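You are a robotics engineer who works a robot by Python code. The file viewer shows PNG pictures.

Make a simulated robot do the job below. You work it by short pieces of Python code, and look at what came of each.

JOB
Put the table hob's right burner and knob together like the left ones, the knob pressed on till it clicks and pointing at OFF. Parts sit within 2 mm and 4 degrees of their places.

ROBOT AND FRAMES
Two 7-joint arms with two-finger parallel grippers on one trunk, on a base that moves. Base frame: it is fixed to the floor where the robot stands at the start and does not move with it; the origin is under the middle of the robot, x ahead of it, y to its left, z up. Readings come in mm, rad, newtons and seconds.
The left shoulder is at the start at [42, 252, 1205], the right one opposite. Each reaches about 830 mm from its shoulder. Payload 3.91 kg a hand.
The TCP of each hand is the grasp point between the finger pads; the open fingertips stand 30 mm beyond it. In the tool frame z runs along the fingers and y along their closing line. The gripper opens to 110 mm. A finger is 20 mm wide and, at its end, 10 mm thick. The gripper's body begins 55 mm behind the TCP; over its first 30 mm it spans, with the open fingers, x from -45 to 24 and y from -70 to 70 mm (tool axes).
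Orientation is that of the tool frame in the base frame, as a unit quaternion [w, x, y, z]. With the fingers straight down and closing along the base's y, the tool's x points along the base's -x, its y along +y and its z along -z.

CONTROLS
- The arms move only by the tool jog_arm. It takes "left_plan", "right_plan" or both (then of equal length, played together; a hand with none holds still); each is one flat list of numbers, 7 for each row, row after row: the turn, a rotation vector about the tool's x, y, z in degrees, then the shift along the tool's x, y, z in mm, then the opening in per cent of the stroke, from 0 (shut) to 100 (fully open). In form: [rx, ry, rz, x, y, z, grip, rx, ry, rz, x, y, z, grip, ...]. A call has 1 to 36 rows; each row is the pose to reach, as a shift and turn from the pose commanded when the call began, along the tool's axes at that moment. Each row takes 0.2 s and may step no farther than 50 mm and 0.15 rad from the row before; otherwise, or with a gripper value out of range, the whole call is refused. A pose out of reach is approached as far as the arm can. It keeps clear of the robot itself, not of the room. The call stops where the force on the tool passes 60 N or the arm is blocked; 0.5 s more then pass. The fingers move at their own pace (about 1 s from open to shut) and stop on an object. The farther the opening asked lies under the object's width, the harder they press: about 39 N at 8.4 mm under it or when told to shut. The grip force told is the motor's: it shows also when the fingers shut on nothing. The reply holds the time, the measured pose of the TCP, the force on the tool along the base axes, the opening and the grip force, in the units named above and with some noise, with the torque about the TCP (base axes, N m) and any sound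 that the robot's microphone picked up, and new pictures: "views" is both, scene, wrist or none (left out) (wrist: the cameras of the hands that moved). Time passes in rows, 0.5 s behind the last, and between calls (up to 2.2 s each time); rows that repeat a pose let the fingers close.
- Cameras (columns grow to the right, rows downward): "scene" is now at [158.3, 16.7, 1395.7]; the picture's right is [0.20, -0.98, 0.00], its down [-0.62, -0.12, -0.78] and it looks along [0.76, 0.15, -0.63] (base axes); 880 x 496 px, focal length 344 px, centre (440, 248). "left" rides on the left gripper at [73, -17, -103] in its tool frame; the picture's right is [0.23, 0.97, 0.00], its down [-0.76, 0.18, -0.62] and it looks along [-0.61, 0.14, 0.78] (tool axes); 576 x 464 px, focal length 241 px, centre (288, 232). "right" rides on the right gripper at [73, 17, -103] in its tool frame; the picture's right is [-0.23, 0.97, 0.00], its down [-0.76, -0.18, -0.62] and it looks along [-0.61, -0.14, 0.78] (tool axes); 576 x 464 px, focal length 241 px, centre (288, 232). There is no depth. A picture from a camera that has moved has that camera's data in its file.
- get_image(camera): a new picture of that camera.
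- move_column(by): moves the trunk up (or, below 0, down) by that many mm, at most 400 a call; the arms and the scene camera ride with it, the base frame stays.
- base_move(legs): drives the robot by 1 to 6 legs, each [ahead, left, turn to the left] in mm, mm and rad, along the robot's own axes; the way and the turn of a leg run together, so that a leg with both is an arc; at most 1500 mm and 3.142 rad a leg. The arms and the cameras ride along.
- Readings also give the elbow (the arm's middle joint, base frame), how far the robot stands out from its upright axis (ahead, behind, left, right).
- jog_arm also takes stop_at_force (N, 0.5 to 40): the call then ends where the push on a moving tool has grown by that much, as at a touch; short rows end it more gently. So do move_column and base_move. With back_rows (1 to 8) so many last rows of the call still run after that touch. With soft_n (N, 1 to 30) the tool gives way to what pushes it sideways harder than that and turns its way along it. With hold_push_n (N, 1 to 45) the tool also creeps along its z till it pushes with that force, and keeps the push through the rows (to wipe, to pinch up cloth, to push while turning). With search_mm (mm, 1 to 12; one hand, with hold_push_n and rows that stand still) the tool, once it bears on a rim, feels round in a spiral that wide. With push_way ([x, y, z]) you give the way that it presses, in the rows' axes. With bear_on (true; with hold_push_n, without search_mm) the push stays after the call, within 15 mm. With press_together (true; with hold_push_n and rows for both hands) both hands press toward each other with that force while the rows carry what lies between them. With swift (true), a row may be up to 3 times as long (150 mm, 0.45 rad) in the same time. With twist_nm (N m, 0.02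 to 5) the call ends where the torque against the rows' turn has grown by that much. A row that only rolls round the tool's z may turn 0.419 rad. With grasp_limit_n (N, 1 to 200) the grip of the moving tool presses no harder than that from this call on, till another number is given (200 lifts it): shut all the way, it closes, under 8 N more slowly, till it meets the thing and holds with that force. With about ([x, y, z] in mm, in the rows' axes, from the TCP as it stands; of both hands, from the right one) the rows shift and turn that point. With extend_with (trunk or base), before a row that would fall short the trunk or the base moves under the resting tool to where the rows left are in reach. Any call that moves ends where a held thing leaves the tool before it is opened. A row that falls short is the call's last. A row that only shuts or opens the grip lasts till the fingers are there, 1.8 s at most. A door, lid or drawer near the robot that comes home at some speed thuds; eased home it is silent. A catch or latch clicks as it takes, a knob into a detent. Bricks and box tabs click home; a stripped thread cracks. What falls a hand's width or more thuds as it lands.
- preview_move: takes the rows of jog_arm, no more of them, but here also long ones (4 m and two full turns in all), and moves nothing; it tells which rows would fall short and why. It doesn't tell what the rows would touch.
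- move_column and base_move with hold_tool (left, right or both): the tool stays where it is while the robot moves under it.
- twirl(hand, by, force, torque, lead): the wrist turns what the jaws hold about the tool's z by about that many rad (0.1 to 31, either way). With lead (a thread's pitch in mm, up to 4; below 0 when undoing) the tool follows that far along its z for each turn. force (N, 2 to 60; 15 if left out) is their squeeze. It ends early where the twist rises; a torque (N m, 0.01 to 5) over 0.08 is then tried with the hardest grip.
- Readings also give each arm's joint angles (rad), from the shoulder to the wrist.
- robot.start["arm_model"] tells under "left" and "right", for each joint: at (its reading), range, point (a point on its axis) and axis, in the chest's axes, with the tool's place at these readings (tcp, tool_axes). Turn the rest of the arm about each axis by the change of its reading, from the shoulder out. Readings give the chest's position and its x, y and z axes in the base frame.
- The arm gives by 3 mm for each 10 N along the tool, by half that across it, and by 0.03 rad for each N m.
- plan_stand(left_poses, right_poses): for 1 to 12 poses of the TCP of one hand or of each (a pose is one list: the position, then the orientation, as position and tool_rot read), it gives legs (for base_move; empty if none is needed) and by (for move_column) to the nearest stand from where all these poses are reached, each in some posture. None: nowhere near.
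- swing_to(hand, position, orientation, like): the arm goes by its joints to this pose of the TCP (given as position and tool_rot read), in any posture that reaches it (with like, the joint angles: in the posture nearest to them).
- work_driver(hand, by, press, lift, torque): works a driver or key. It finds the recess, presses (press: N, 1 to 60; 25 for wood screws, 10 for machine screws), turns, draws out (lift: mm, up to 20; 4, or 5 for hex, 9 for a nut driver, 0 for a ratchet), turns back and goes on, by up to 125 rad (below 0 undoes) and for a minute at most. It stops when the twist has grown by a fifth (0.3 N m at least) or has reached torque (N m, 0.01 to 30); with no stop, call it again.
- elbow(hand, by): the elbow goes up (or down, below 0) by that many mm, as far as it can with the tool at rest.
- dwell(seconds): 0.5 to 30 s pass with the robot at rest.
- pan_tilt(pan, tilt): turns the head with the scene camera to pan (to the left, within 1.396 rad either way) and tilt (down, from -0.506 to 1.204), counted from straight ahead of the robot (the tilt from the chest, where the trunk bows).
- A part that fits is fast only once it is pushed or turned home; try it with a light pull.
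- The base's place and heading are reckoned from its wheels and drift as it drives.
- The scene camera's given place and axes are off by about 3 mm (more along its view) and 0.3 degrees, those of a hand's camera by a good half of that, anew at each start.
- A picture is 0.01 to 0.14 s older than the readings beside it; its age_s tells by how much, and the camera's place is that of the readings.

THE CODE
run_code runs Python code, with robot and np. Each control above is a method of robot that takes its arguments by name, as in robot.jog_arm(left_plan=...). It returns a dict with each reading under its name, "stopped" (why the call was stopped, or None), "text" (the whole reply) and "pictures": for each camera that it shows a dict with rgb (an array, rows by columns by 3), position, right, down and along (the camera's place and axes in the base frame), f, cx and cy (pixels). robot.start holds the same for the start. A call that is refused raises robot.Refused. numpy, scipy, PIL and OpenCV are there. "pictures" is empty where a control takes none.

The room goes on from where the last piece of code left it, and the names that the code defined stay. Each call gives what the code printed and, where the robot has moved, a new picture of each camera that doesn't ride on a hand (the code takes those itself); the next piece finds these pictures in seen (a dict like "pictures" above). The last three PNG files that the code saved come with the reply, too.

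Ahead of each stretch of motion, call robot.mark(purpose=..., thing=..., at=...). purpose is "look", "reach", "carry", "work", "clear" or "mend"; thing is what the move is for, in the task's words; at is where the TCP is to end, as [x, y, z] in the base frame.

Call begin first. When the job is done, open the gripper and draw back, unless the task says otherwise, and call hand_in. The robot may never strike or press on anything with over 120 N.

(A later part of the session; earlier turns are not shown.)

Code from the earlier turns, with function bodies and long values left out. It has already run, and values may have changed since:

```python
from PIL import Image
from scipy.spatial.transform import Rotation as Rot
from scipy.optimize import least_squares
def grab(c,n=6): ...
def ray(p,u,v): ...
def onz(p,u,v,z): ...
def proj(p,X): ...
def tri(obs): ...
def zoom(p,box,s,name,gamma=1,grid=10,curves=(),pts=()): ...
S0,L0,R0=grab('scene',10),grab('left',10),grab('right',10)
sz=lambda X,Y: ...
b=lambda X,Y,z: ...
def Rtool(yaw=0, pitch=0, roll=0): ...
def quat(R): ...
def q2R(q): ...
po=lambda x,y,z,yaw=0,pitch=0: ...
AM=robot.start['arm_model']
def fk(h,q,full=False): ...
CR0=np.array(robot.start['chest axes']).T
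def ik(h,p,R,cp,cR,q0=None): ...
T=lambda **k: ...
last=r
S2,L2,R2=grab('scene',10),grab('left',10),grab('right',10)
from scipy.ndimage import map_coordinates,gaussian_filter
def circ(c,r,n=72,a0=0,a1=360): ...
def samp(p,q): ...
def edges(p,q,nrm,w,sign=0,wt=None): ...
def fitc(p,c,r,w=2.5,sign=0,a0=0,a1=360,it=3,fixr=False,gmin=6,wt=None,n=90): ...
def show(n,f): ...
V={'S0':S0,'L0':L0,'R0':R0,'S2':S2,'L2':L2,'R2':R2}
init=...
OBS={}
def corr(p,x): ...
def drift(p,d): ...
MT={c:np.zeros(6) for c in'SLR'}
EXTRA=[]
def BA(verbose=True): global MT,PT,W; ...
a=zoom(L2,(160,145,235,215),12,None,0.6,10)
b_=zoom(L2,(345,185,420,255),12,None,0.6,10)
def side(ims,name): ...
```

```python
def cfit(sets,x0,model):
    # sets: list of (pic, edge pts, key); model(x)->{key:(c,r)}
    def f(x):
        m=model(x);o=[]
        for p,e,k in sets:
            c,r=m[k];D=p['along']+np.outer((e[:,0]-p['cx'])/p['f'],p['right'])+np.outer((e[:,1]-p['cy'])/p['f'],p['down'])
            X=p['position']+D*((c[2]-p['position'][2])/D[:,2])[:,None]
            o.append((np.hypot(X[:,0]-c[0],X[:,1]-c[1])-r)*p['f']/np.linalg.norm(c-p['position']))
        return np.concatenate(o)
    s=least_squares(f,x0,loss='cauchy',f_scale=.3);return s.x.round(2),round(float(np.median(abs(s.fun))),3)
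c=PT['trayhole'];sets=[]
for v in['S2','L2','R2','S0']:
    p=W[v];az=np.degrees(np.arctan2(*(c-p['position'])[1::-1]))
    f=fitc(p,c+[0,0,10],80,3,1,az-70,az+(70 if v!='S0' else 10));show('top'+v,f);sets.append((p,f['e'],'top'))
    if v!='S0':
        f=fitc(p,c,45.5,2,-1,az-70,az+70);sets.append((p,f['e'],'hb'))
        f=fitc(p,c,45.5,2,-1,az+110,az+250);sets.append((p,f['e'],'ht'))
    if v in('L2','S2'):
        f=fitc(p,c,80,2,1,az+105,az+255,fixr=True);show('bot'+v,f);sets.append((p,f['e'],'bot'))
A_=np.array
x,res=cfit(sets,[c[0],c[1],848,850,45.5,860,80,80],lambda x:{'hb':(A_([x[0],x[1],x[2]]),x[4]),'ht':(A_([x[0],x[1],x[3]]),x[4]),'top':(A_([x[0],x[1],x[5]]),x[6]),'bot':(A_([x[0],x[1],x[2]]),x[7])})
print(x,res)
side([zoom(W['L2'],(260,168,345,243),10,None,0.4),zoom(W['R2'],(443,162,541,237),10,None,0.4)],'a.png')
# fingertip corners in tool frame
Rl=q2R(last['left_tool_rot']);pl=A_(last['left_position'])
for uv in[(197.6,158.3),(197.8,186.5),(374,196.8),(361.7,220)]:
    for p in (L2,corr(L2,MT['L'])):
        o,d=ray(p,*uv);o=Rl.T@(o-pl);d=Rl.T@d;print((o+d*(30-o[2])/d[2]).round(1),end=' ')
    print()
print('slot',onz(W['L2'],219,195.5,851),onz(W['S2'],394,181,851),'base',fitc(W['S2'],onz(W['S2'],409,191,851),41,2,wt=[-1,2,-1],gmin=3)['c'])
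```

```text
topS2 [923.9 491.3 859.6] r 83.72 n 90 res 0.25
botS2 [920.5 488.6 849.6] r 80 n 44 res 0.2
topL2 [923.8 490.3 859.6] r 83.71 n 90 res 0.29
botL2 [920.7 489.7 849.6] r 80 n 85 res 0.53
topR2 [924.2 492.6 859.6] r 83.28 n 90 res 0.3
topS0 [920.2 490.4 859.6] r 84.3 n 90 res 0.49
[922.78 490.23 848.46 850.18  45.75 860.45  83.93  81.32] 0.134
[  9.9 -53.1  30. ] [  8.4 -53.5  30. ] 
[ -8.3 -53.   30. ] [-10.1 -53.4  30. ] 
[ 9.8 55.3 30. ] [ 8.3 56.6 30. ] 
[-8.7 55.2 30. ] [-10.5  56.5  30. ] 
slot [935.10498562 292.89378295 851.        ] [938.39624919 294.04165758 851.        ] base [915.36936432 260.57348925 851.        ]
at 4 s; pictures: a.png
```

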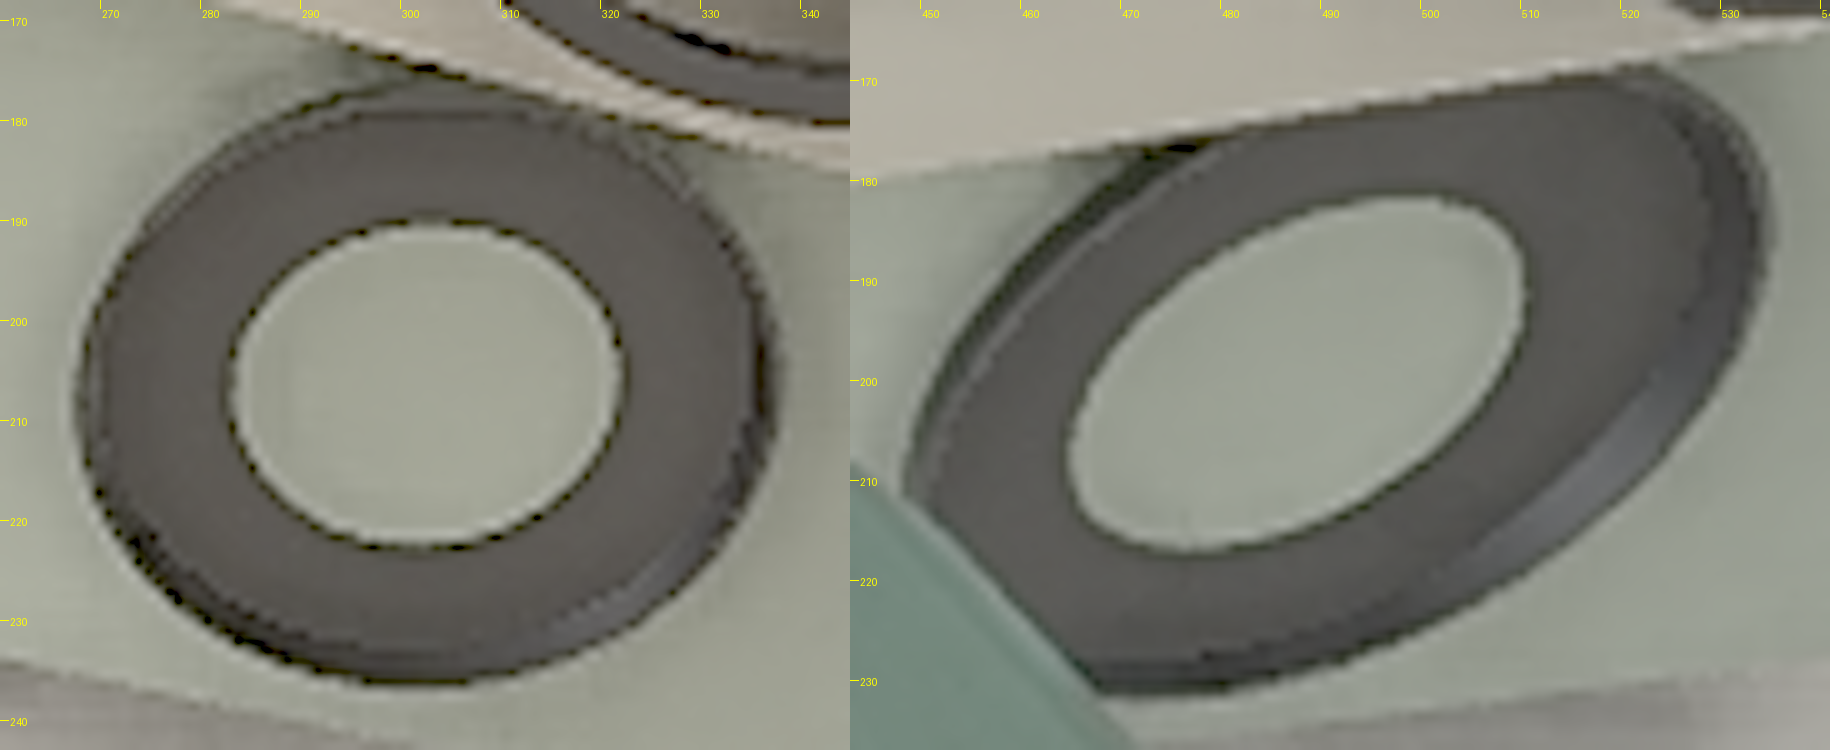

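```python
print('wall foot',onz(R0,100,240,0),onz(S2,800,338,0),onz(S2,60,266,0))
from scipy.spatial.transform import Slerp
from scipy.interpolate import PchipInterpolator
GR={'left':100.,'right':100.}
def pose(h,r=None):
    r=r or last;return A_(r[h+'_position'],float),q2R(r[h+'_tool_rot'])
def path(h,wps,R1=None,grip=None,n=None,v=42,rspan=(0,1),gspan=(0,.8),rv=None,maxrot=7.5):
    p0,Rs=pose(h);Pp=np.vstack([p0]+[A_(w,float) for w in wps])
    d=np.r_[0,np.cumsum(np.maximum(np.linalg.norm(np.diff(Pp,axis=0),axis=1),1e-3))]
    cs=PchipInterpolator(d/d[-1],Pp)
    if rv is None: rv=np.zeros(3) if R1 is None else Rot.from_matrix(Rs.T@R1).as_rotvec(degrees=True)
    g1=GR[h] if grip is None else grip/1.1
    def mk(n):
        t=np.arange(1,n+1)/n;s=.4*t+.6*(3*t*t-2*t**3)
        sr=np.clip((s-rspan[0])/(rspan[1]-rspan[0]),0,1);sg=np.clip((s-gspan[0])/(gspan[1]-gspan[0]),0,1)
        return np.c_[np.outer(sr,rv),(cs(s)-p0)@Rs,GR[h]+sg*(g1-GR[h])]
    if n: return mk(n)
    for n in range(2,37):
        M=mk(n);D=np.diff(np.vstack([np.zeros(7),M]),axis=0)
        if np.linalg.norm(D[:,3:6],axis=1).max()<=v and np.linalg.norm(D[:,:3],axis=1).max()<=maxrot: return M
    raise Exception('too long')
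def brief(r,hs=('left','right')):
    print('t',r['clock'],'stopped',r['stopped'])
    for h in hs:
        if h+'_position' not in r: continue
        p,R=pose(h,r);e=Rot.from_matrix(R@Rtool().T).as_euler('ZYX',degrees=True)
        print(' ',h,p,'ypr',(e*[1,-1,1]).round(2),'F',r[h+'_wrist_force'],'M',r[h+'_moment'],'w',r[h+'_grip_width'],'gf',r[h+'_grasp_force'],'q',r[h+'_joint angles'])
    ex={k:v for k,v in r.items() if k not in robot.start}
    if ex:print('  ',ex)
def jog(left=None,right=None,**k):
    global last
    a={}
    if left is not None:a['left_plan']=[float(x) for x in np.ravel(left)]
    if right is not None:a['right_plan']=[float(x) for x in np.ravel(right)]
    r=robot.jog_arm(**a,**k)
    for h in('left','right'):
        if h+'_plan' in a:GR[h]=a[h+'_plan'][-1]
    last={**last,**r};brief(r,[h for h in('left','right') if h+'_plan' in a]);return r
def prev(left=None,right=None):
    a={}
    if left is not None:a['left_plan']=[float(x) for x in np.ravel(left)]
    if right is not None:a['right_plan']=[float(x) for x in np.ravel(right)]
    r=robot.preview_move(**a);print(r['text']);return r
Ml=path('left',[[915,408,950]],Rtool(0),grip=26)
Mr=path('right',[[790,-40,1080]],Rtool(0),grip=80,n=len(Ml))
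print(len(Ml));r=prev(Ml,Mr);print(r)
```

```text
wall foot [ 1008.28563966 -1627.88643428     0.        ] [  965.05721638 -1246.20966698     0.        ] [1110.24062555 1931.95546859    0.        ]
12
every row is in reach
{'stopped': None, 'text': 'every row is in reach', 'every row is in reach': '', 'pictures': {}}
at 4 s; pictures: scene
```

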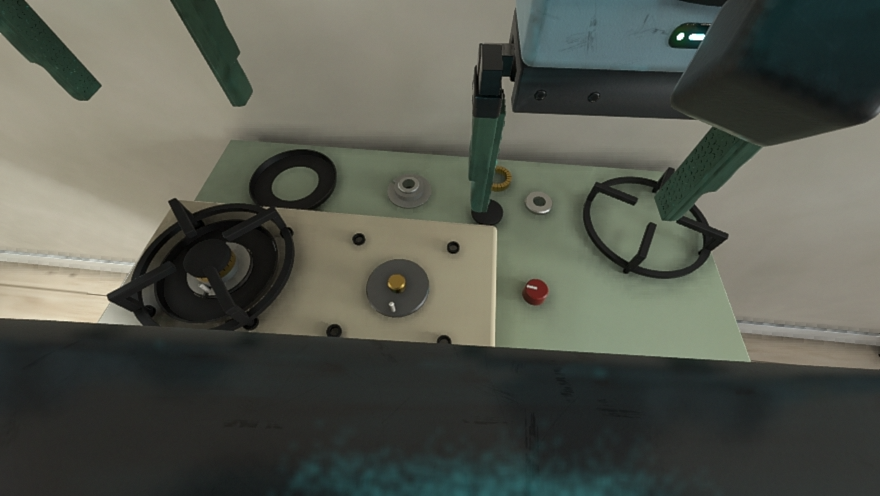

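```python
robot.mark(purpose='reach',thing="right burner's drip tray",at=[915,408,950])
r=jog(Ml,Mr)
RD={}
def snap(tag,cams='SLR'):
    for k in cams:
        p=grab({'S':'scene','L':'left','R':'right'}[k],8);V[k+tag]=p;W[k+tag]=corr(p,MT[k])
    RD[tag]=dict(last)
snap('3')
zoom(W['L3'],(0,0,576,300),3,'a.png',0.6,20,curves=[circ([922.8,490.2,860.4],83.9),circ([922.8,490.2,849],45.7)])
zoom(W['R3'],(0,0,576,300),3,'b.png',0.7,20)
```

```text
t 6.8 stopped None
  left [913.6 409.6 948.6] ypr [-0.11 -0.11  0.11] F [-0.1, -0.4, -0.6] M [-0.01, -0.01, 0.02] w 25.3 gf 0.2 q [1.878, 0.586, -1.756, 1.292, 1.609, -1.382, 0.703]
  right [ 787.4  -41.8 1077.6] ypr [ 0.11 -0.34 -0.11] F [0.5, 0.7, -0.2] M [-0.01, -0.02, 0.03] w 80.2 gf 0.0 q [1.939, 0.789, -1.438, 1.88, -1.489, 1.721, -2.047]
   {"left joints allow a turn about the tool's z of": [3.665, -2.269], "right joints allow a turn about the tool's z of": [5.061, -0.873]}
at 7 s; pictures: scene, a.png, b.png
```

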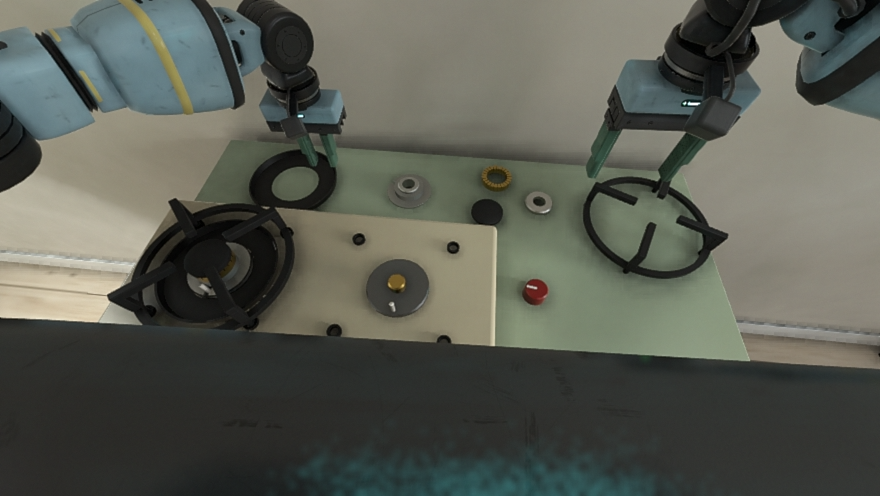

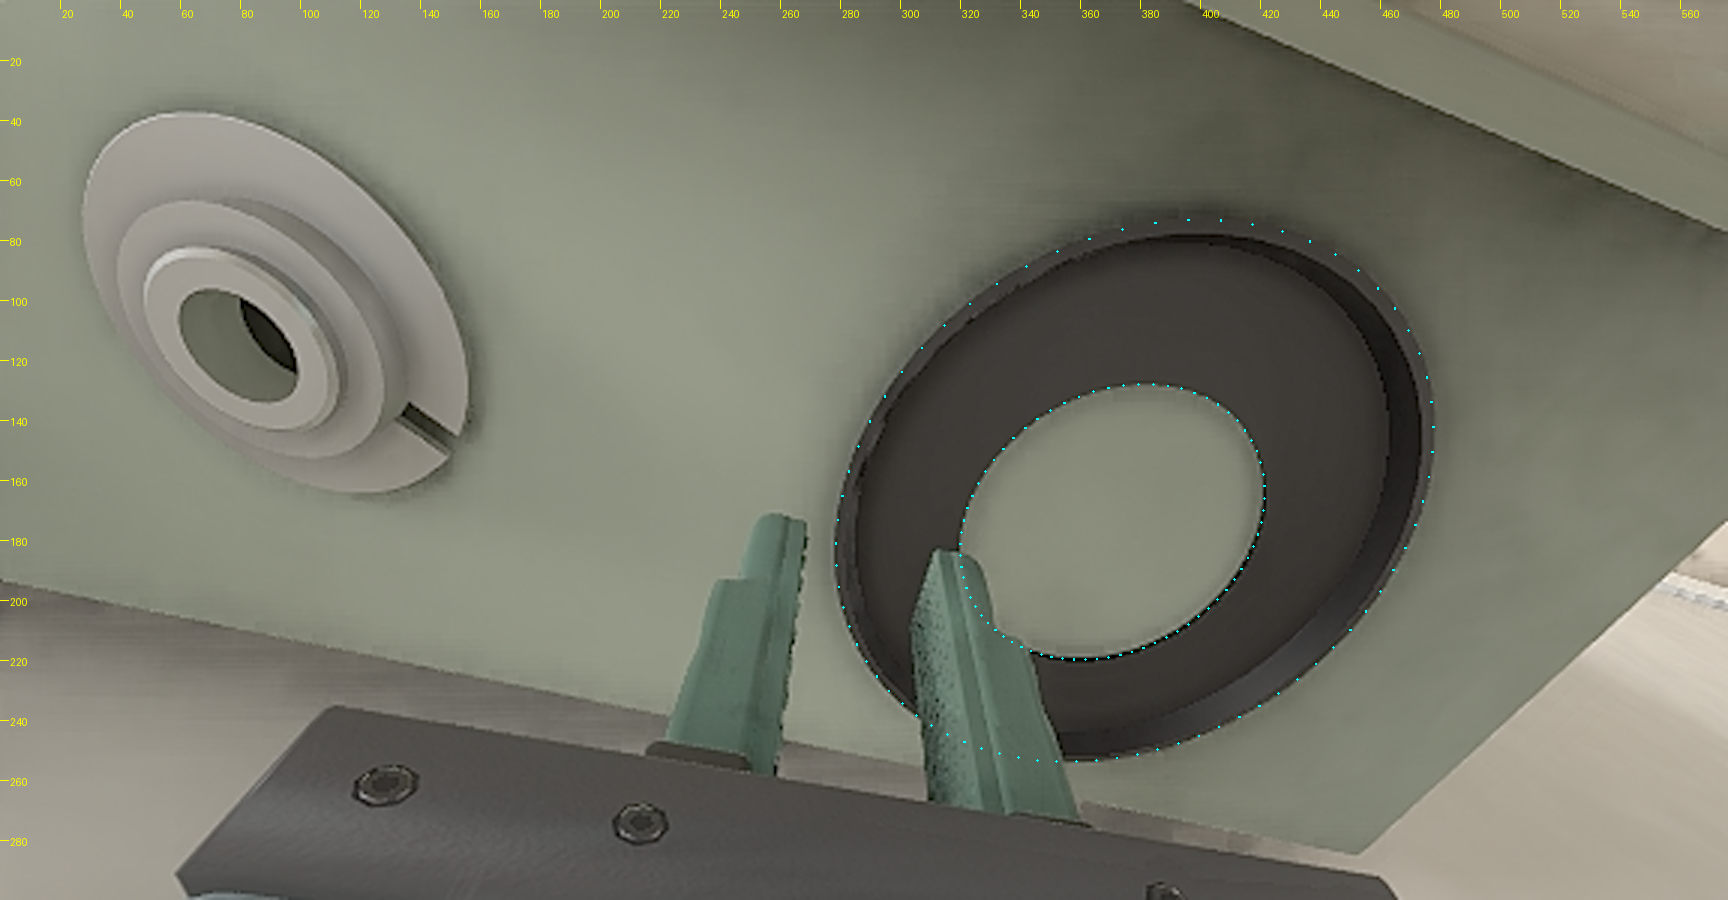

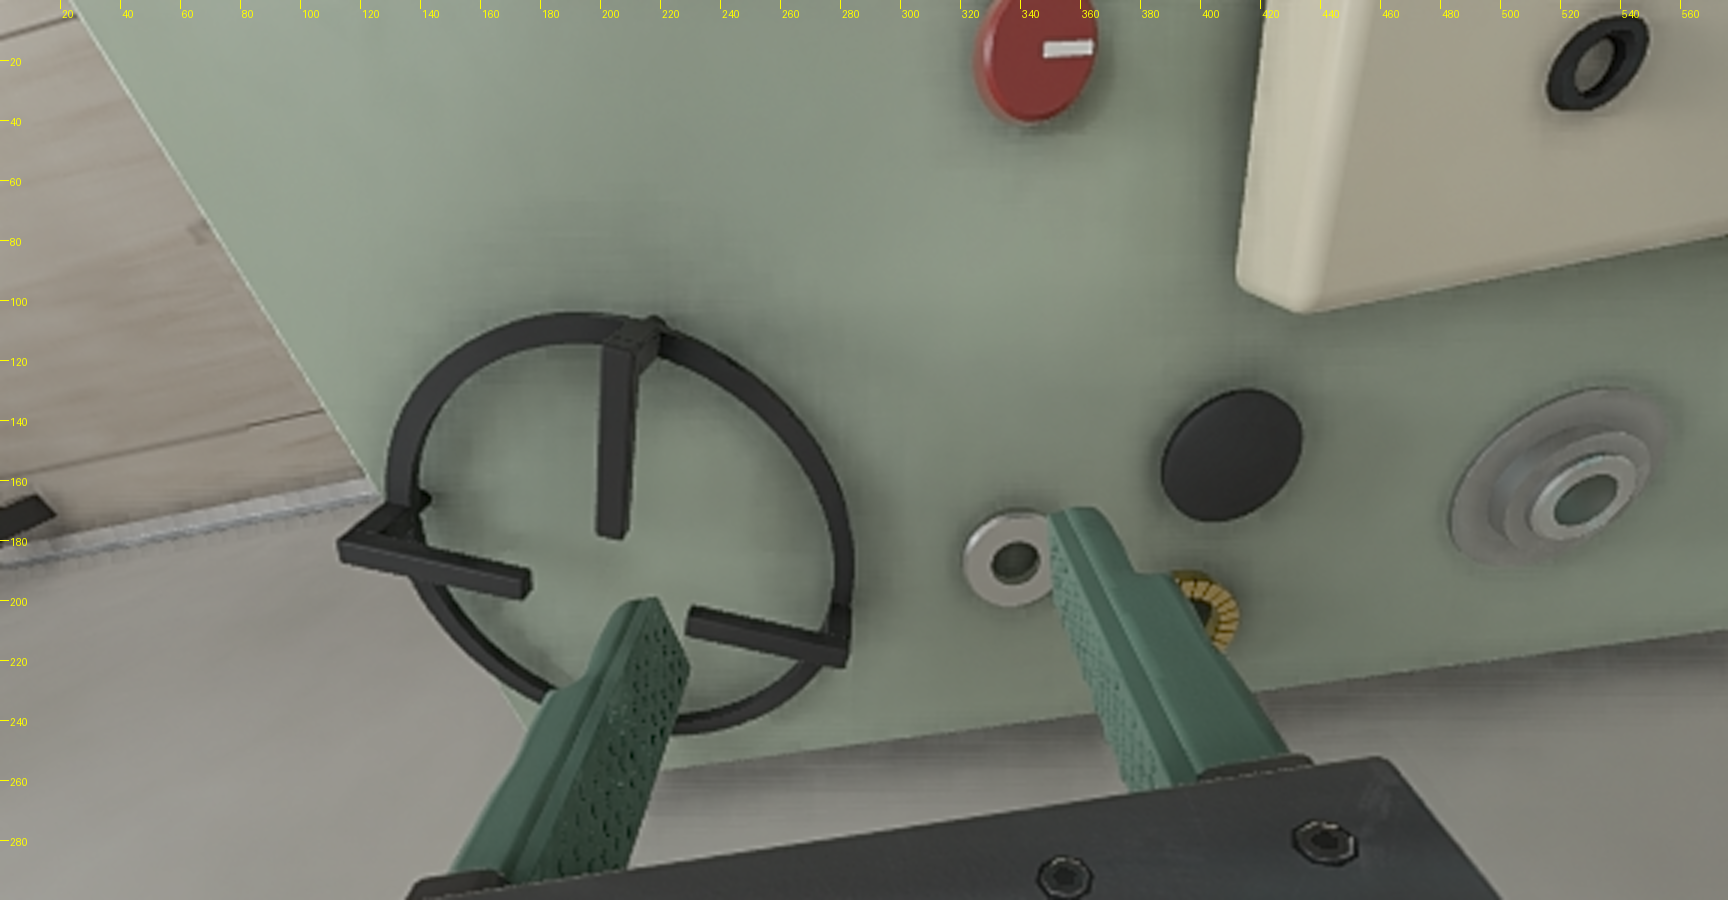

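```python
RADS={'plate':45.5,'sFL':10.3,'sFR':10.3,'sBL':10.3,'sBR':10.3,'trayhole':45.5,'cap':30.5,'bezel':26,'jet':12,'basehole':13.5}
def addobs(v,names,w=2):
    for n in names:
        f=fitc(W[v],PT[n],RADS[n],w);show(n+' '+v,f);OBS[n,v]=f['uv']
PT['basehole']=tri([(W['L3'],79.5,115.5),(W['R3'],528.5,166.5),(W['S2'],408.5,183.4)])[0];print(PT['basehole'])
addobs('L3',['trayhole','basehole']);addobs('R3',['cap','sBR','basehole','bezel'],3);addobs('S2',['basehole'],1.3);addobs('L2',['basehole'],1.3)
addobs('S3',['plate','sFL','sBL','sBR','trayhole','cap','bezel','jet','basehole'],1.3)
BA()
side([zoom(L2 if 0 else V['L3'],(240,160,335,225),10,None,0.7),zoom(V['L3'],(115,115,170,170),14,None,0.8)],'a.png')
side([zoom(V['R3'],(190,190,240,240),12,None,0.7),zoom(V['R3'],(335,160,385,210),12,None,0.7),zoom(V['S3'],(475,155,565,230),8,None,0.6)],'b.png')
```

```text
[915.2 260.7 870.6]
trayhole L3 [922.2 489.6 849.6] r 44.96 n 82 res 0.16
basehole L3 [914.8 261.1 870.6] r 12.31 n 90 res 0.07
cap R3 [867.9 110.3 856.3] r 30.83 n 88 res 0.41
sBR R3 [746.8 169.9 919.4] r 9.77 n 64 res 0.12
basehole R3 [915.9 260.3 870.6] r 12.22 n 90 res 0.12
bezel R3 [899.2  10.7 853.6] r 25.92 n 77 res 0.26
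basehole S2 [915.3 260.7 870.6] r 11.99 n 90 res 0.21
basehole L2 [915.6 261.6 870.6] r 12.03 n 89 res 0.23
plate S3 [677.3 247.4 917.8] r 45.71 n 85 res 0.29
sFL S3 [607.5 324.4 919.2] r 9.66 n 67 res 0.15
sBL S3 [753.7 317.4 919.1] r 10.7 n 90 res 0.6
sBR S3 [747.  170.5 919.4] r 10.41 n 90 res 0.5
trayhole S3 [922.  489.6 849.6] r 45.31 n 90 res 0.31
cap S3 [867.1 109.3 856.3] r 30.62 n 87 res 0.46
bezel S3 [898.5  10.  853.6] r 26.04 n 90 res 0.27
jet S3 [676.8 247.3 934.5] r 12.03 n 90 res 0.15
basehole S3 [914.9 260.5 870.6] r 12.01 n 90 res 0.22
{'S': array([ 0.01,  0.1 ,  1.73,  0.03,  0.08, -0.06]), 'L': array([-0.18,  1.49, -1.45, -0.08, -0.  , -0.02]), 'R': array([-0.14, -1.54,  0.06,  0.12, -0.08, -0.08])} drift [-1.34  2.56 -0.06] cost 8.8
basehole [915.2 260.4 870.4] [1.5 1.4 1.7] maxres (0.16, 'R3')
bezel [897.3  10.6 855.3] [1.8 1.5 2.2] maxres (0.17, 'R2')
cap [866.3 109.7 857.7] [1.6 1.4 2. ] maxres (0.19, 'R2')
jet [676.9 247.  934.9] [1.4 1.3 1.8] maxres (0.25, 'S0')
plate [677.2 247.1 918.3] [1.4 1.3 1.9] maxres (0.27, 'R2')
sBL [753.6 317.  919.5] [1.5 1.4 1.9] maxres (0.09, 'S0')
sBR [746.6 170.3 919.7] [1.4 1.3 1.7] maxres (0.22, 'R3')
sFL [607.1 323.7 919.7] [1.4 1.4 1.9] maxres (0.2, 'S3')
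sFR [600.7 177.3 919.1] [1.4 1.4 2.1] maxres (0.14, 'L0')
trayhole [922.4 489.5 849.3] [1.8 1.7 2.4] maxres (0.16, 'L2')
at 7 s; pictures: a.png, b.png
```

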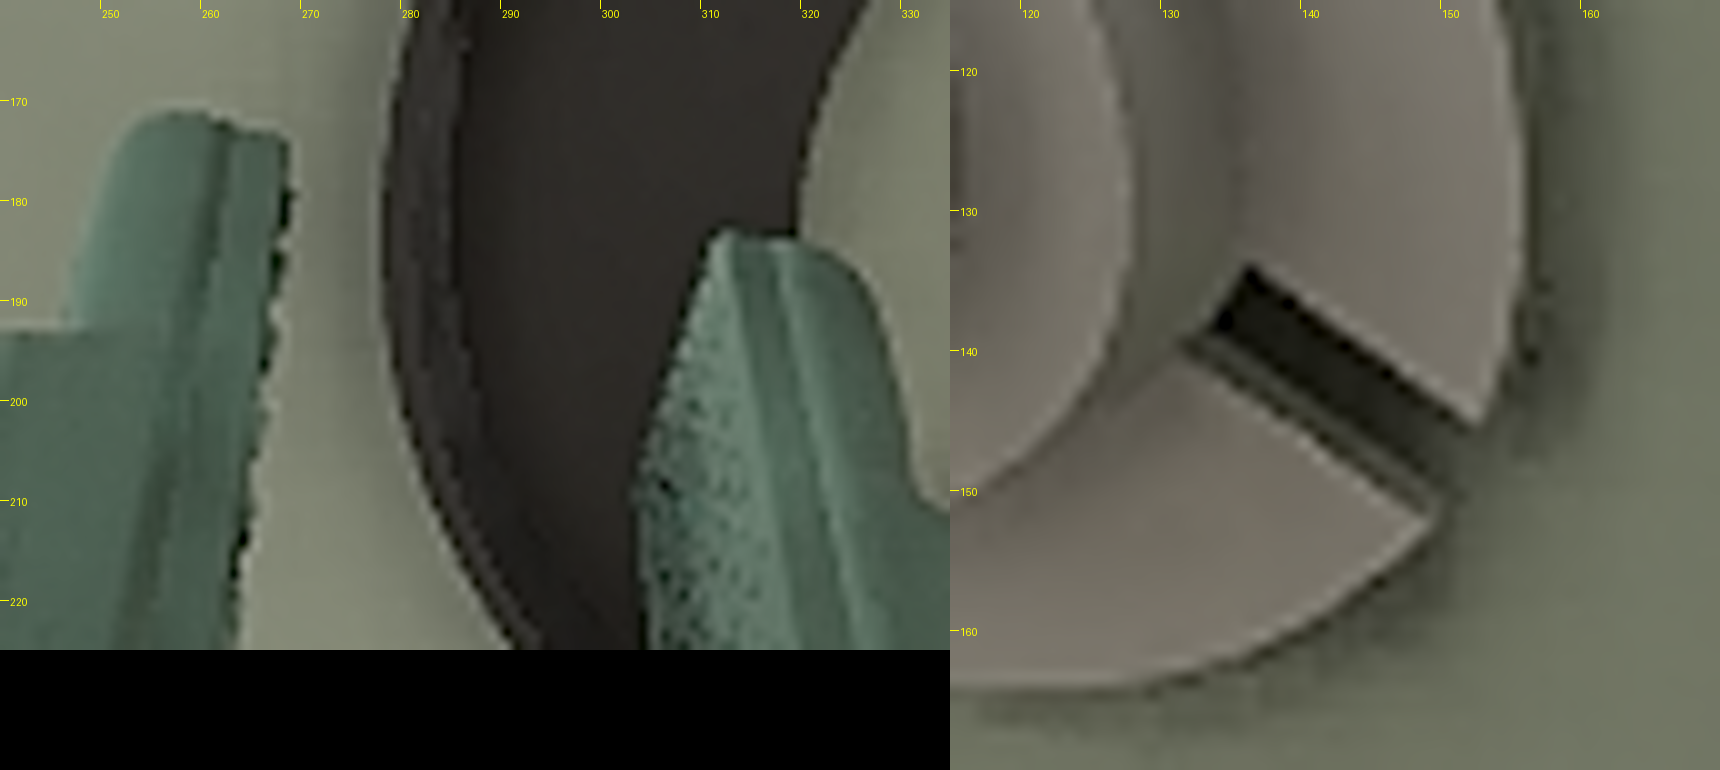

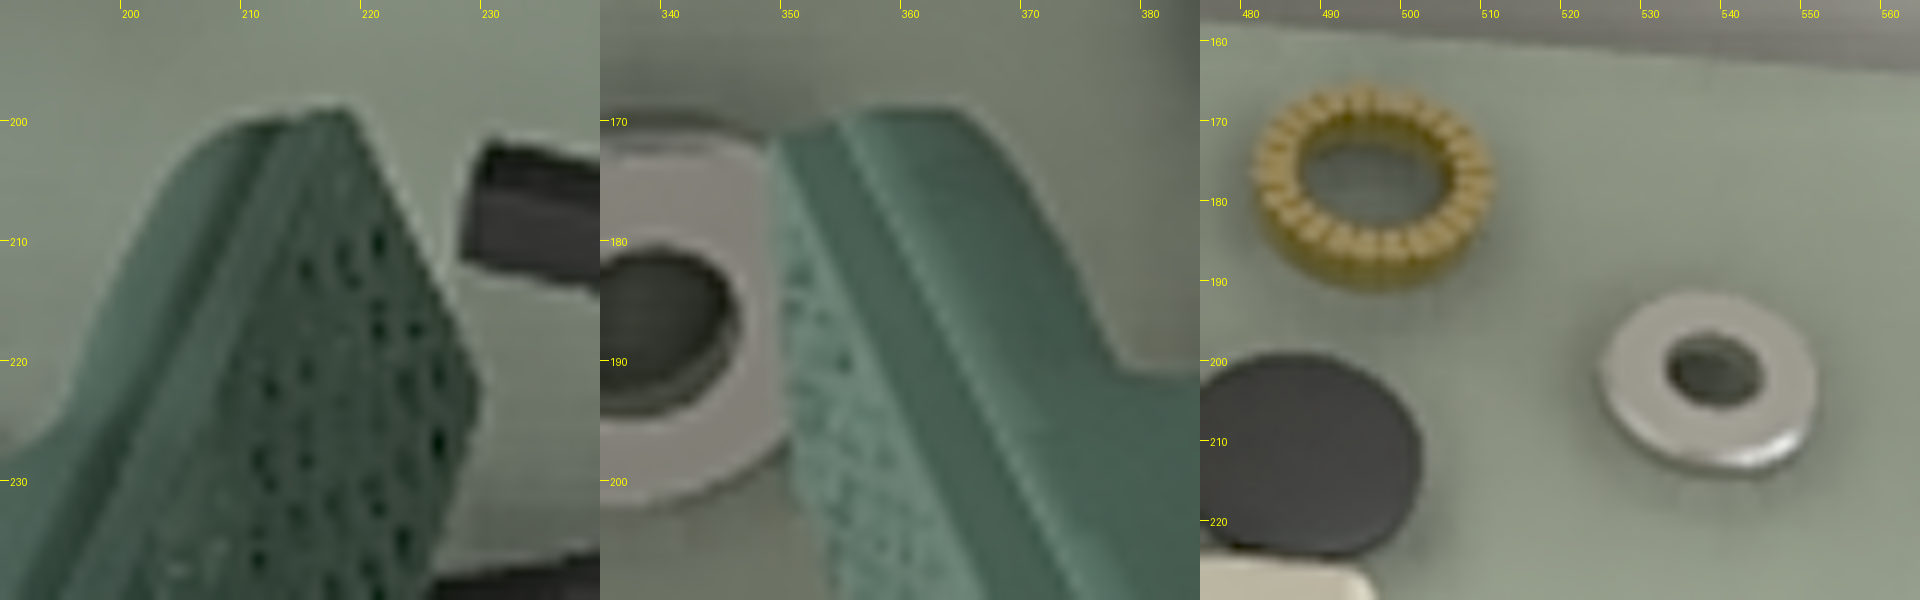

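```python
def intool(p,h,r):
    pp,R=pose(h,r);q=dict(p);q['position']=R.T@(p['position']-pp)
    for k in('right','down','along'):q[k]=R.T@p[k]
    return q
TL=intool(V['L3'],'left',RD['3']);TR=intool(V['R3'],'right',RD['3'])
print(TL['position'],TL['along'],TR['position'],TR['along'])
FL=[((197.6,158.3),1,-54.9),((197.8,186.5),-1,-54.9),((374,196.8),1,54.9),((361.7,220),-1,54.9),((269.2,173.3),1,-12.65),((311.5,182.5),1,12.65),((303.2,207.5),-1,12.65)]
FR=[((219.2,198.6),1,-40.1),((230.2,222.3),-1,-40.1),((349,171.3),1,40.1),((350.6,199),-1,40.1)]
for Tt,F_,k in((TL,FL,'L'),(TR,FR,'R')):
    for uv,sx,y in F_: print(k,sx,y,onz(Tt,*uv,30).round(1),onz(corr(Tt,MT[k]),*uv,30).round(1))
p=W['L3'];c=PT['trayhole']
for z in(858,859,860,861):
    show('outer top',fitc(p,[c[0],c[1],z],83.5,2,1,-20,150));
show('inner top',fitc(p,[c[0],c[1],859.5],80,2,1,60,200,gmin=3))
show('inner bot',fitc(p,[c[0],c[1],850],79.5,2,-1,50,160,gmin=3))
show('hole',fitc(p,[c[0],c[1],850],45.5,2,-1,140,260));show('hole',fitc(p,[c[0],c[1],848],45.5,2,-1,-10,130))
c=PT['basehole']
for z,r_ in((870.4,19),(869,20),(862,28),(863,28),(851,42.5),(852,42.5)):
    show('base',fitc(p,[c[0],c[1],z],r_,3,0,gmin=3))
for uv in[(136.3,133.8),(131.4,139.6),(152.8,145.5),(149.6,152)]:
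    X=onz(p,*uv,852)-c;print(X.round(1),np.hypot(*X[:2]).round(1),np.degrees(np.arctan2(X[1],X[0])).round(1))
```

```text
[  72.97274788  -16.63968518 -102.98756694] [-0.60697922  0.14244821  0.78177257] [  71.08510296   18.53417272 -103.51237886] [-0.60771571 -0.14134477  0.78145   ]
L 1 -54.9 [ 10.1 -54.5  30. ] [  8.6 -55.2  30. ]
L -1 -54.9 [ -8.1 -54.4  30. ] [ -9.9 -55.1  30. ]
L 1 54.9 [ 9.8 54.  30. ] [ 8.3 55.1 30. ]
L -1 54.9 [-8.7 53.9 30. ] [-10.5  55.   30. ]
L 1 -12.65 [ 10.4 -13.3  30. ] [  8.9 -13.4  30. ]
L 1 12.65 [10.3 12.7 30. ] [ 8.9 13.1 30. ]
L -1 12.65 [-8.1 12.6 30. ] [-9.9 13.  30. ]
R 1 -40.1 [  3.7 -42.2  30. ] [  5.8 -41.8  30. ]
R -1 -40.1 [-15.5 -42.3  30. ] [-13.2 -41.9  30. ]
R 1 40.1 [ 3.8 39.8 30. ] [ 5.9 39.6 30. ]
R -1 40.1 [-15.5  39.4  30. ] [-13.2  39.2  30. ]
outer top [923.7 491.4 858. ] r 81.92 n 51 res 0.11
outer top [923.4 490.3 859. ] r 85.13 n 75 res 0.13
outer top [923.  489.8 860. ] r 84.7 n 75 res 0.13
outer top [922.6 489.3 861. ] r 84.26 n 75 res 0.12
inner top [923.2 490.3 859.5] r 81.66 n 75 res 0.07
inner bot [920.7 492.3 850. ] r 75.36 n 71 res 0.21
hole [922.5 489.7 850. ] r 45.31 n 90 res 0.09
hole [922.7 489.6 848. ] r 45.73 n 90 res 0.12
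base [914.5 261.6 870.4] r 19.91 n 85 res 0.07
base [915.  260.6 869. ] r 20.06 n 86 res 0.08
base [916.1 258.8 862. ] r 28.5 n 90 res 0.07
base [915.7 259.5 863. ] r 28.35 n 90 res 0.07
base [915.6 259.6 851. ] r 43.4 n 88 res 0.08
base [915.2 260.3 852. ] r 43.19 n 88 res 0.08
[ 11.5  27.1 -18.4] 29.4 67.0
[ 17.2  22.5 -18.4] 28.3 52.5
[ 18.4  39.  -18.4] 43.1 64.8
[ 24.7  35.7 -18.4] 43.4 55.3
at 7 s; pictures: none, as the robot has not moved
```

```python
def camA(p):
    U,_,Vt=np.linalg.svd(A_([p['right'],p['down'],p['along']]).T);return U@Vt
CT={}
for h,p,sy in(('left',L0,-1),('right',R0,1)):
    Rt=CR0@A_(AM[h]['tool_axes']).T;U,_,Vt=np.linalg.svd(Rt);Rt=U@Vt
    CT[h]=(A_([72.8,16.85*sy,-103.]),Rt.T@camA(p));print(CT[h][1].T.round(4))
def tcp_from(p,h):
    R=camA(p)@CT[h][1].T;return p['position']-R@CT[h][0],R
def toolcam(h,p=None,cor=True):
    q=dict(p or L0);q['position']=CT[h][0];q['right'],q['down'],q['along']=CT[h][1].T
    return corr(q,MT[h[0].upper()]) if cor else q
for v in('L2','R2','L3','R3'):print(v,tcp_from(V[v],'left' if v[0]=='L' else 'right')[0].round(1))
def fing(M,Pt):
    o=[]
    for h,F_ in(('left',FL),('right',FR)):
        Tt=corr(toolcam(h,cor=False),M[h[0].upper()])
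        for uv,sx,y in F_:o+=list((onz(Tt,*uv,30)[:2]-[9.4*sx,y])/.5)
    return A_(o)
EXTRA[:]=[fing]
import inspect
PN=[.15,.15,.15,.025,.025,.025]
def BA(verbose=True):
    global PT,W,MT
    names=sorted({n for n,v in OBS if sum(1 for m,_ in OBS if m==n)>1});vs=sorted({v for n,v in OBS})
    X0=[tri([(V[v],*OBS[m,v]) for m,v in OBS if m==n])[0] for n in names]
    def un(x):
        M=dict(zip('SLR',x[:18].reshape(3,6)));d=x[18:21];N=dict(zip(vs,x[21:21+6*len(vs)].reshape(-1,6)))
        Pt=dict(zip(names,x[21+6*len(vs):].reshape(-1,3)))
        Wd={v:corr(V[v],M[v[0]]+N[v]) for v in vs}
        for v in vs:
            if v[1:]=='0':Wd[v]=drift(Wd[v],d)
        return M,d,N,Pt,Wd
    def f(x):
        M,d,N,Pt,Wd=un(x)
        o=[(proj(Wd[v],Pt[n])-uv)/.2 for (n,v),uv in OBS.items() if n in Pt]
        o+=[M['S']/[3,3,4,.3,.3,.3],M['L']/[1.7,1.7,2.2,.18,.18,.18],M['R']/[1.7,1.7,2.2,.18,.18,.18],d/[5,5,.4]]
        o+=[N[v]/PN for v in vs]
        o+=[np.atleast_1d(e(M,Pt)) for e in EXTRA]
        return np.concatenate(o)
    s=least_squares(f,np.r_[np.zeros(21+6*len(vs)),np.ravel(X0)],loss='soft_l1',f_scale=2.5,x_scale='jac')
    MT,d,N,Pt,Wd=un(s.x);PT.update(Pt)
    W={v:Wd.get(v) or corr(V[v],MT[v[0]]) for v in V}
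    sd=np.sqrt(np.diag(np.linalg.inv(s.jac.T@s.jac)))[21+6*len(vs):].reshape(-1,3)
    if verbose:
        print({k:v.round(2) for k,v in MT.items()},'drift',d.round(2),'cost',round(s.cost,1))
        for i,n in enumerate(names):print(n,PT[n].round(1),sd[i].round(1),'maxres',max((round(float(abs(proj(W[v],PT[n])-uv).max()),2),v) for (m,v),uv in OBS.items() if m==n))
        print('fing',(fing(MT,PT)*.5).round(1))
EXTRA[:]=[];BA();EXTRA[:]=[fing];BA()
```

```text
[[ 0.228   0.9737 -0.0015]
 [-0.7617  0.1774 -0.6232]
 [-0.6065  0.1432  0.7821]]
[[-2.267e-01  9.740e-01 -9.000e-04]
 [-7.620e-01 -1.780e-01 -6.226e-01]
 [-6.066e-01 -1.405e-01  7.825e-01]]
L2 [ 695.6  400.8 1234. ]
R2 [ 617.7   99.3 1220.4]
L3 [913.5 409.7 948.6]
R3 [ 789.3  -40.2 1078.2]
{'S': array([-0.31,  0.4 ,  0.13, -0.  ,  0.11, -0.08]), 'L': array([ 0.22,  1.27, -2.77, -0.03, -0.02, -0.03]), 'R': array([-0.47, -1.92, -1.52,  0.14, -0.11, -0.11])} drift [-1.45  3.87 -0.15] cost 21.9
basehole [913.9 260.3 871. ] [1.2 1.2 1.4] maxres (0.19, 'R3')
bezel [896.3  10.3 855.7] [1.4 1.2 1.7] maxres (0.19, 'R2')
cap [865.2 109.6 858.2] [1.3 1.2 1.6] maxres (0.2, 'S3')
jet [675.6 247.  935.6] [1.2 1.2 1.5] maxres (0.26, 'S0')
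plate [675.9 247.1 919. ] [1.2 1.2 1.5] maxres (0.31, 'R2')
sBL [752.3 317.  920.2] [1.2 1.2 1.6] maxres (0.14, 'S0')
sBR [745.4 170.2 920.4] [1.2 1.2 1.4] maxres (0.3, 'R3')
sFL [605.8 323.8 920.4] [1.1 1.2 1.5] maxres (0.19, 'S3')
sFR [599.4 177.4 919.8] [1.2 1.2 1.6] maxres (0.16, 'L0')
trayhole [921.2 489.6 849.7] [1.3 1.4 1.8] maxres (0.18, 'L2')
fing [-0.1 -0.6  0.1 -0.4 -0.4  0.6 -0.6  0.5  0.2 -0.7  0.1  0.6  0.1  0.5
 -0.5 -3.5 -0.7 -3.6 -0.4 -2.1 -0.7 -2.5]
{'S': array([-2.04, -0.09,  2.44, -0.05,  0.17, -0.08]), 'L': array([ 0.14,  0.8 , -1.21, -0.06,  0.02,  0.01]), 'R': array([ 2.28, -3.39, -0.33,  0.04, -0.23, -0.11])} drift [-0.92  4.93 -0.19] cost 30.8
basehole [914.3 261.2 870.1] [0.4 0.3 0.6] maxres (0.15, 'L2')
bezel [896.2  12.  855.4] [0.7 0.4 1. ] maxres (0.25, 'R2')
cap [865.3 110.9 857.7] [0.5 0.4 0.9] maxres (0.22, 'S3')
jet [676.1 248.1 935.4] [0.4 0.4 0.8] maxres (0.25, 'S0')
plate [676.4 248.1 918.7] [0.4 0.4 0.8] maxres (0.35, 'R2')
sBL [752.7 317.7 919.7] [0.5 0.4 0.9] maxres (0.16, 'S0')
sBR [746.  171.4 919.6] [0.4 0.4 0.7] maxres (0.28, 'R2')
sFL [606.6 324.5 920.1] [0.4 0.4 0.9] maxres (0.28, 'R0')
sFR [600.  178.8 919.7] [0.5 0.4 1.1] maxres (0.11, 'L0')
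trayhole [922.  490.1 848.2] [0.7 0.7 1.3] maxres (0.13, 'L2')
fing [-0.   0.1  0.3  0.2 -0.4  0.1 -0.4 -0.   0.2 -0.5  0.2  0.5  0.3  0.4
  0.  -0.3 -0.  -0.4  0.   0.  -0.  -0.4]
at 7 s; pictures: none, as the robot has not moved
```

```python
p=W['L3'];c=PT['trayhole']
def prof(p,c,z,r0,r1,a0,a1):
    rs=np.arange(r0,r1,.25);return rs,A_([samp(p,proj(p,circ([c[0],c[1],z],r_,30,a0,a1))).mean() for r_ in rs])
sets=[]
sets.append((p,fitc(p,[c[0],c[1],860],84.3,2,1,-20,150)['e'],'ot'))
sets.append((p,fitc(p,[c[0],c[1],860],84.3,1.5,1,265,300,fixr=True,it=1)['e'],'ot'))
sets.append((p,fitc(p,[c[0],c[1],860],81.3,2,1,60,200,gmin=3)['e'],'it'))
sets.append((p,fitc(p,[c[0],c[1],849],78.5,2,-1,50,160,gmin=3)['e'],'ib'))
sets.append((p,fitc(p,[c[0],c[1],849],45.5,2,-1,170,260)['e'],'ht'))
sets.append((p,fitc(p,[c[0],c[1],848],45.5,2,-1,-10,120)['e'],'hb'))
x,res=cfit(sets,[c[0],c[1],860,84.3,81.3,78.5,45.5,848.8],lambda x:{k:(A_([x[0],x[1],z]),r_) for k,z,r_ in[('ot',x[2],x[3]),('it',x[2],x[4]),('ib',x[7],x[5]),('ht',x[7],x[6]),('hb',847.5,x[6])]})
print(x,res)
zoom(p,(270,62,485,262),7,'a.png',0.35,20,curves=[circ([x[0],x[1],x[2]],x[3]),circ([x[0],x[1],x[2]],x[4]),circ([x[0],x[1],x[7]],x[5])])
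```

```text
[922.12 490.04 860.08  84.26  81.19  78.32  45.61 849.79] 0.113
at 7 s; pictures: a.png
```

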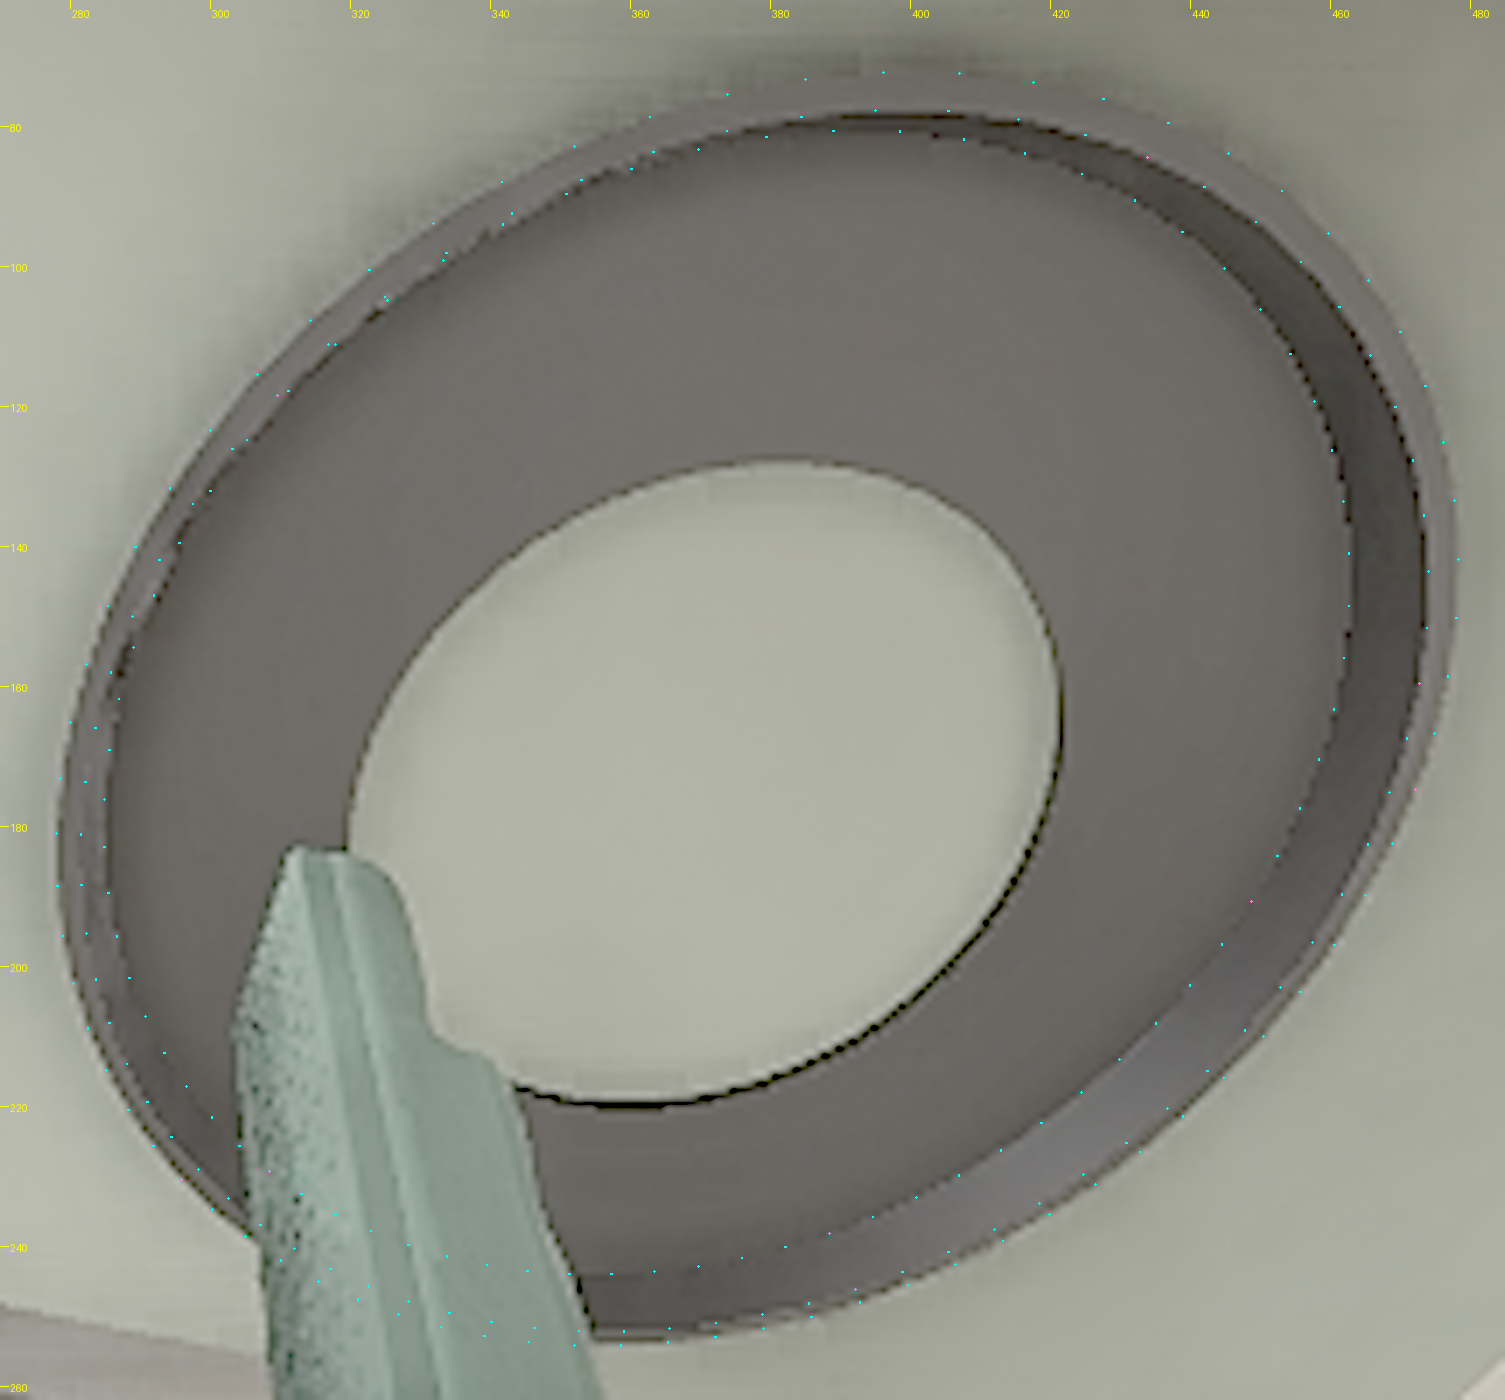

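```python
def pose(h,r=None):
    if r is not None: return A_(r[h+'_position'],float),q2R(r[h+'_tool_rot'])
    return tcp_from(robot.get_image(camera=h)['pictures'][h],h)
def ypr(R): return (Rot.from_matrix(R@Rtool().T).as_euler('ZYX',degrees=True)*[1,-1,1]).round(2)
def brief(r,hs=('left','right')):
    print('t',r['clock'],'stopped',r['stopped'])
    for h in hs:
        if h+'_position' not in r: continue
        p,R=pose(h)
        print(' ',h,p.round(1),'ypr',ypr(R),'F',r[h+'_wrist_force'],'M',r[h+'_moment'],'w',r[h+'_grip_width'],'gf',r[h+'_grasp_force'],'q',np.round(r[h+'_joint angles'],2))
    ex={k:v for k,v in r.items() if k not in robot.start and 'joints allow' not in k}
    if ex:print('  ',ex)
Rg=Rtool(0,0,15);G=A_([922.1,409.95,851.5])-30*Rg[:,2]
robot.mark(purpose='reach',thing="right burner's drip tray",at=G.tolist())
r=jog(left=path('left',[G-14*Rg[:,2]],Rg,grip=14,v=22))
print(pose('left')[0]-(G-14*Rg[:,2]))
r=jog(left=path('left',[G],Rg,n=5),stop_at_force=4)
snap('4','L')
zoom(W['L4'],(180,60,480,280),5,'a.png',0.5,20)
```

```text
t 8.0 stopped None
  left [922.4 397.5 894.6] ypr [-0.09  0.05 14.8 ] F [0.2, 0.4, 0.3] M [0.02, -0.02, -0.03] w 13.7 gf 0.1 q [ 1.84  0.39 -1.9   1.14  1.48 -1.41  0.79]
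[ 0.34596686 -1.08136689  0.57821841]
t 9.5 stopped stopped in row 5 (left hand): the force on the tool changed by as much as was asked; the commanded pose now lies on the row's line, as far along as the tool got
  left [922.3 400.1 883.6] ypr [ 0.18  0.14 14.97] F [-0.9, -0.1, 0.1] M [0.01, -0.03, 0.0] w 13.7 gf 0.1 q [ 1.82  0.39 -1.9   1.13  1.46 -1.4   0.79]
   {'stopped in row 5 (left hand)': "the force on the tool changed by as much as was asked; the commanded pose now lies on the row's line, as far along as the tool got"}
at 10 s; pictures: scene, a.png
```

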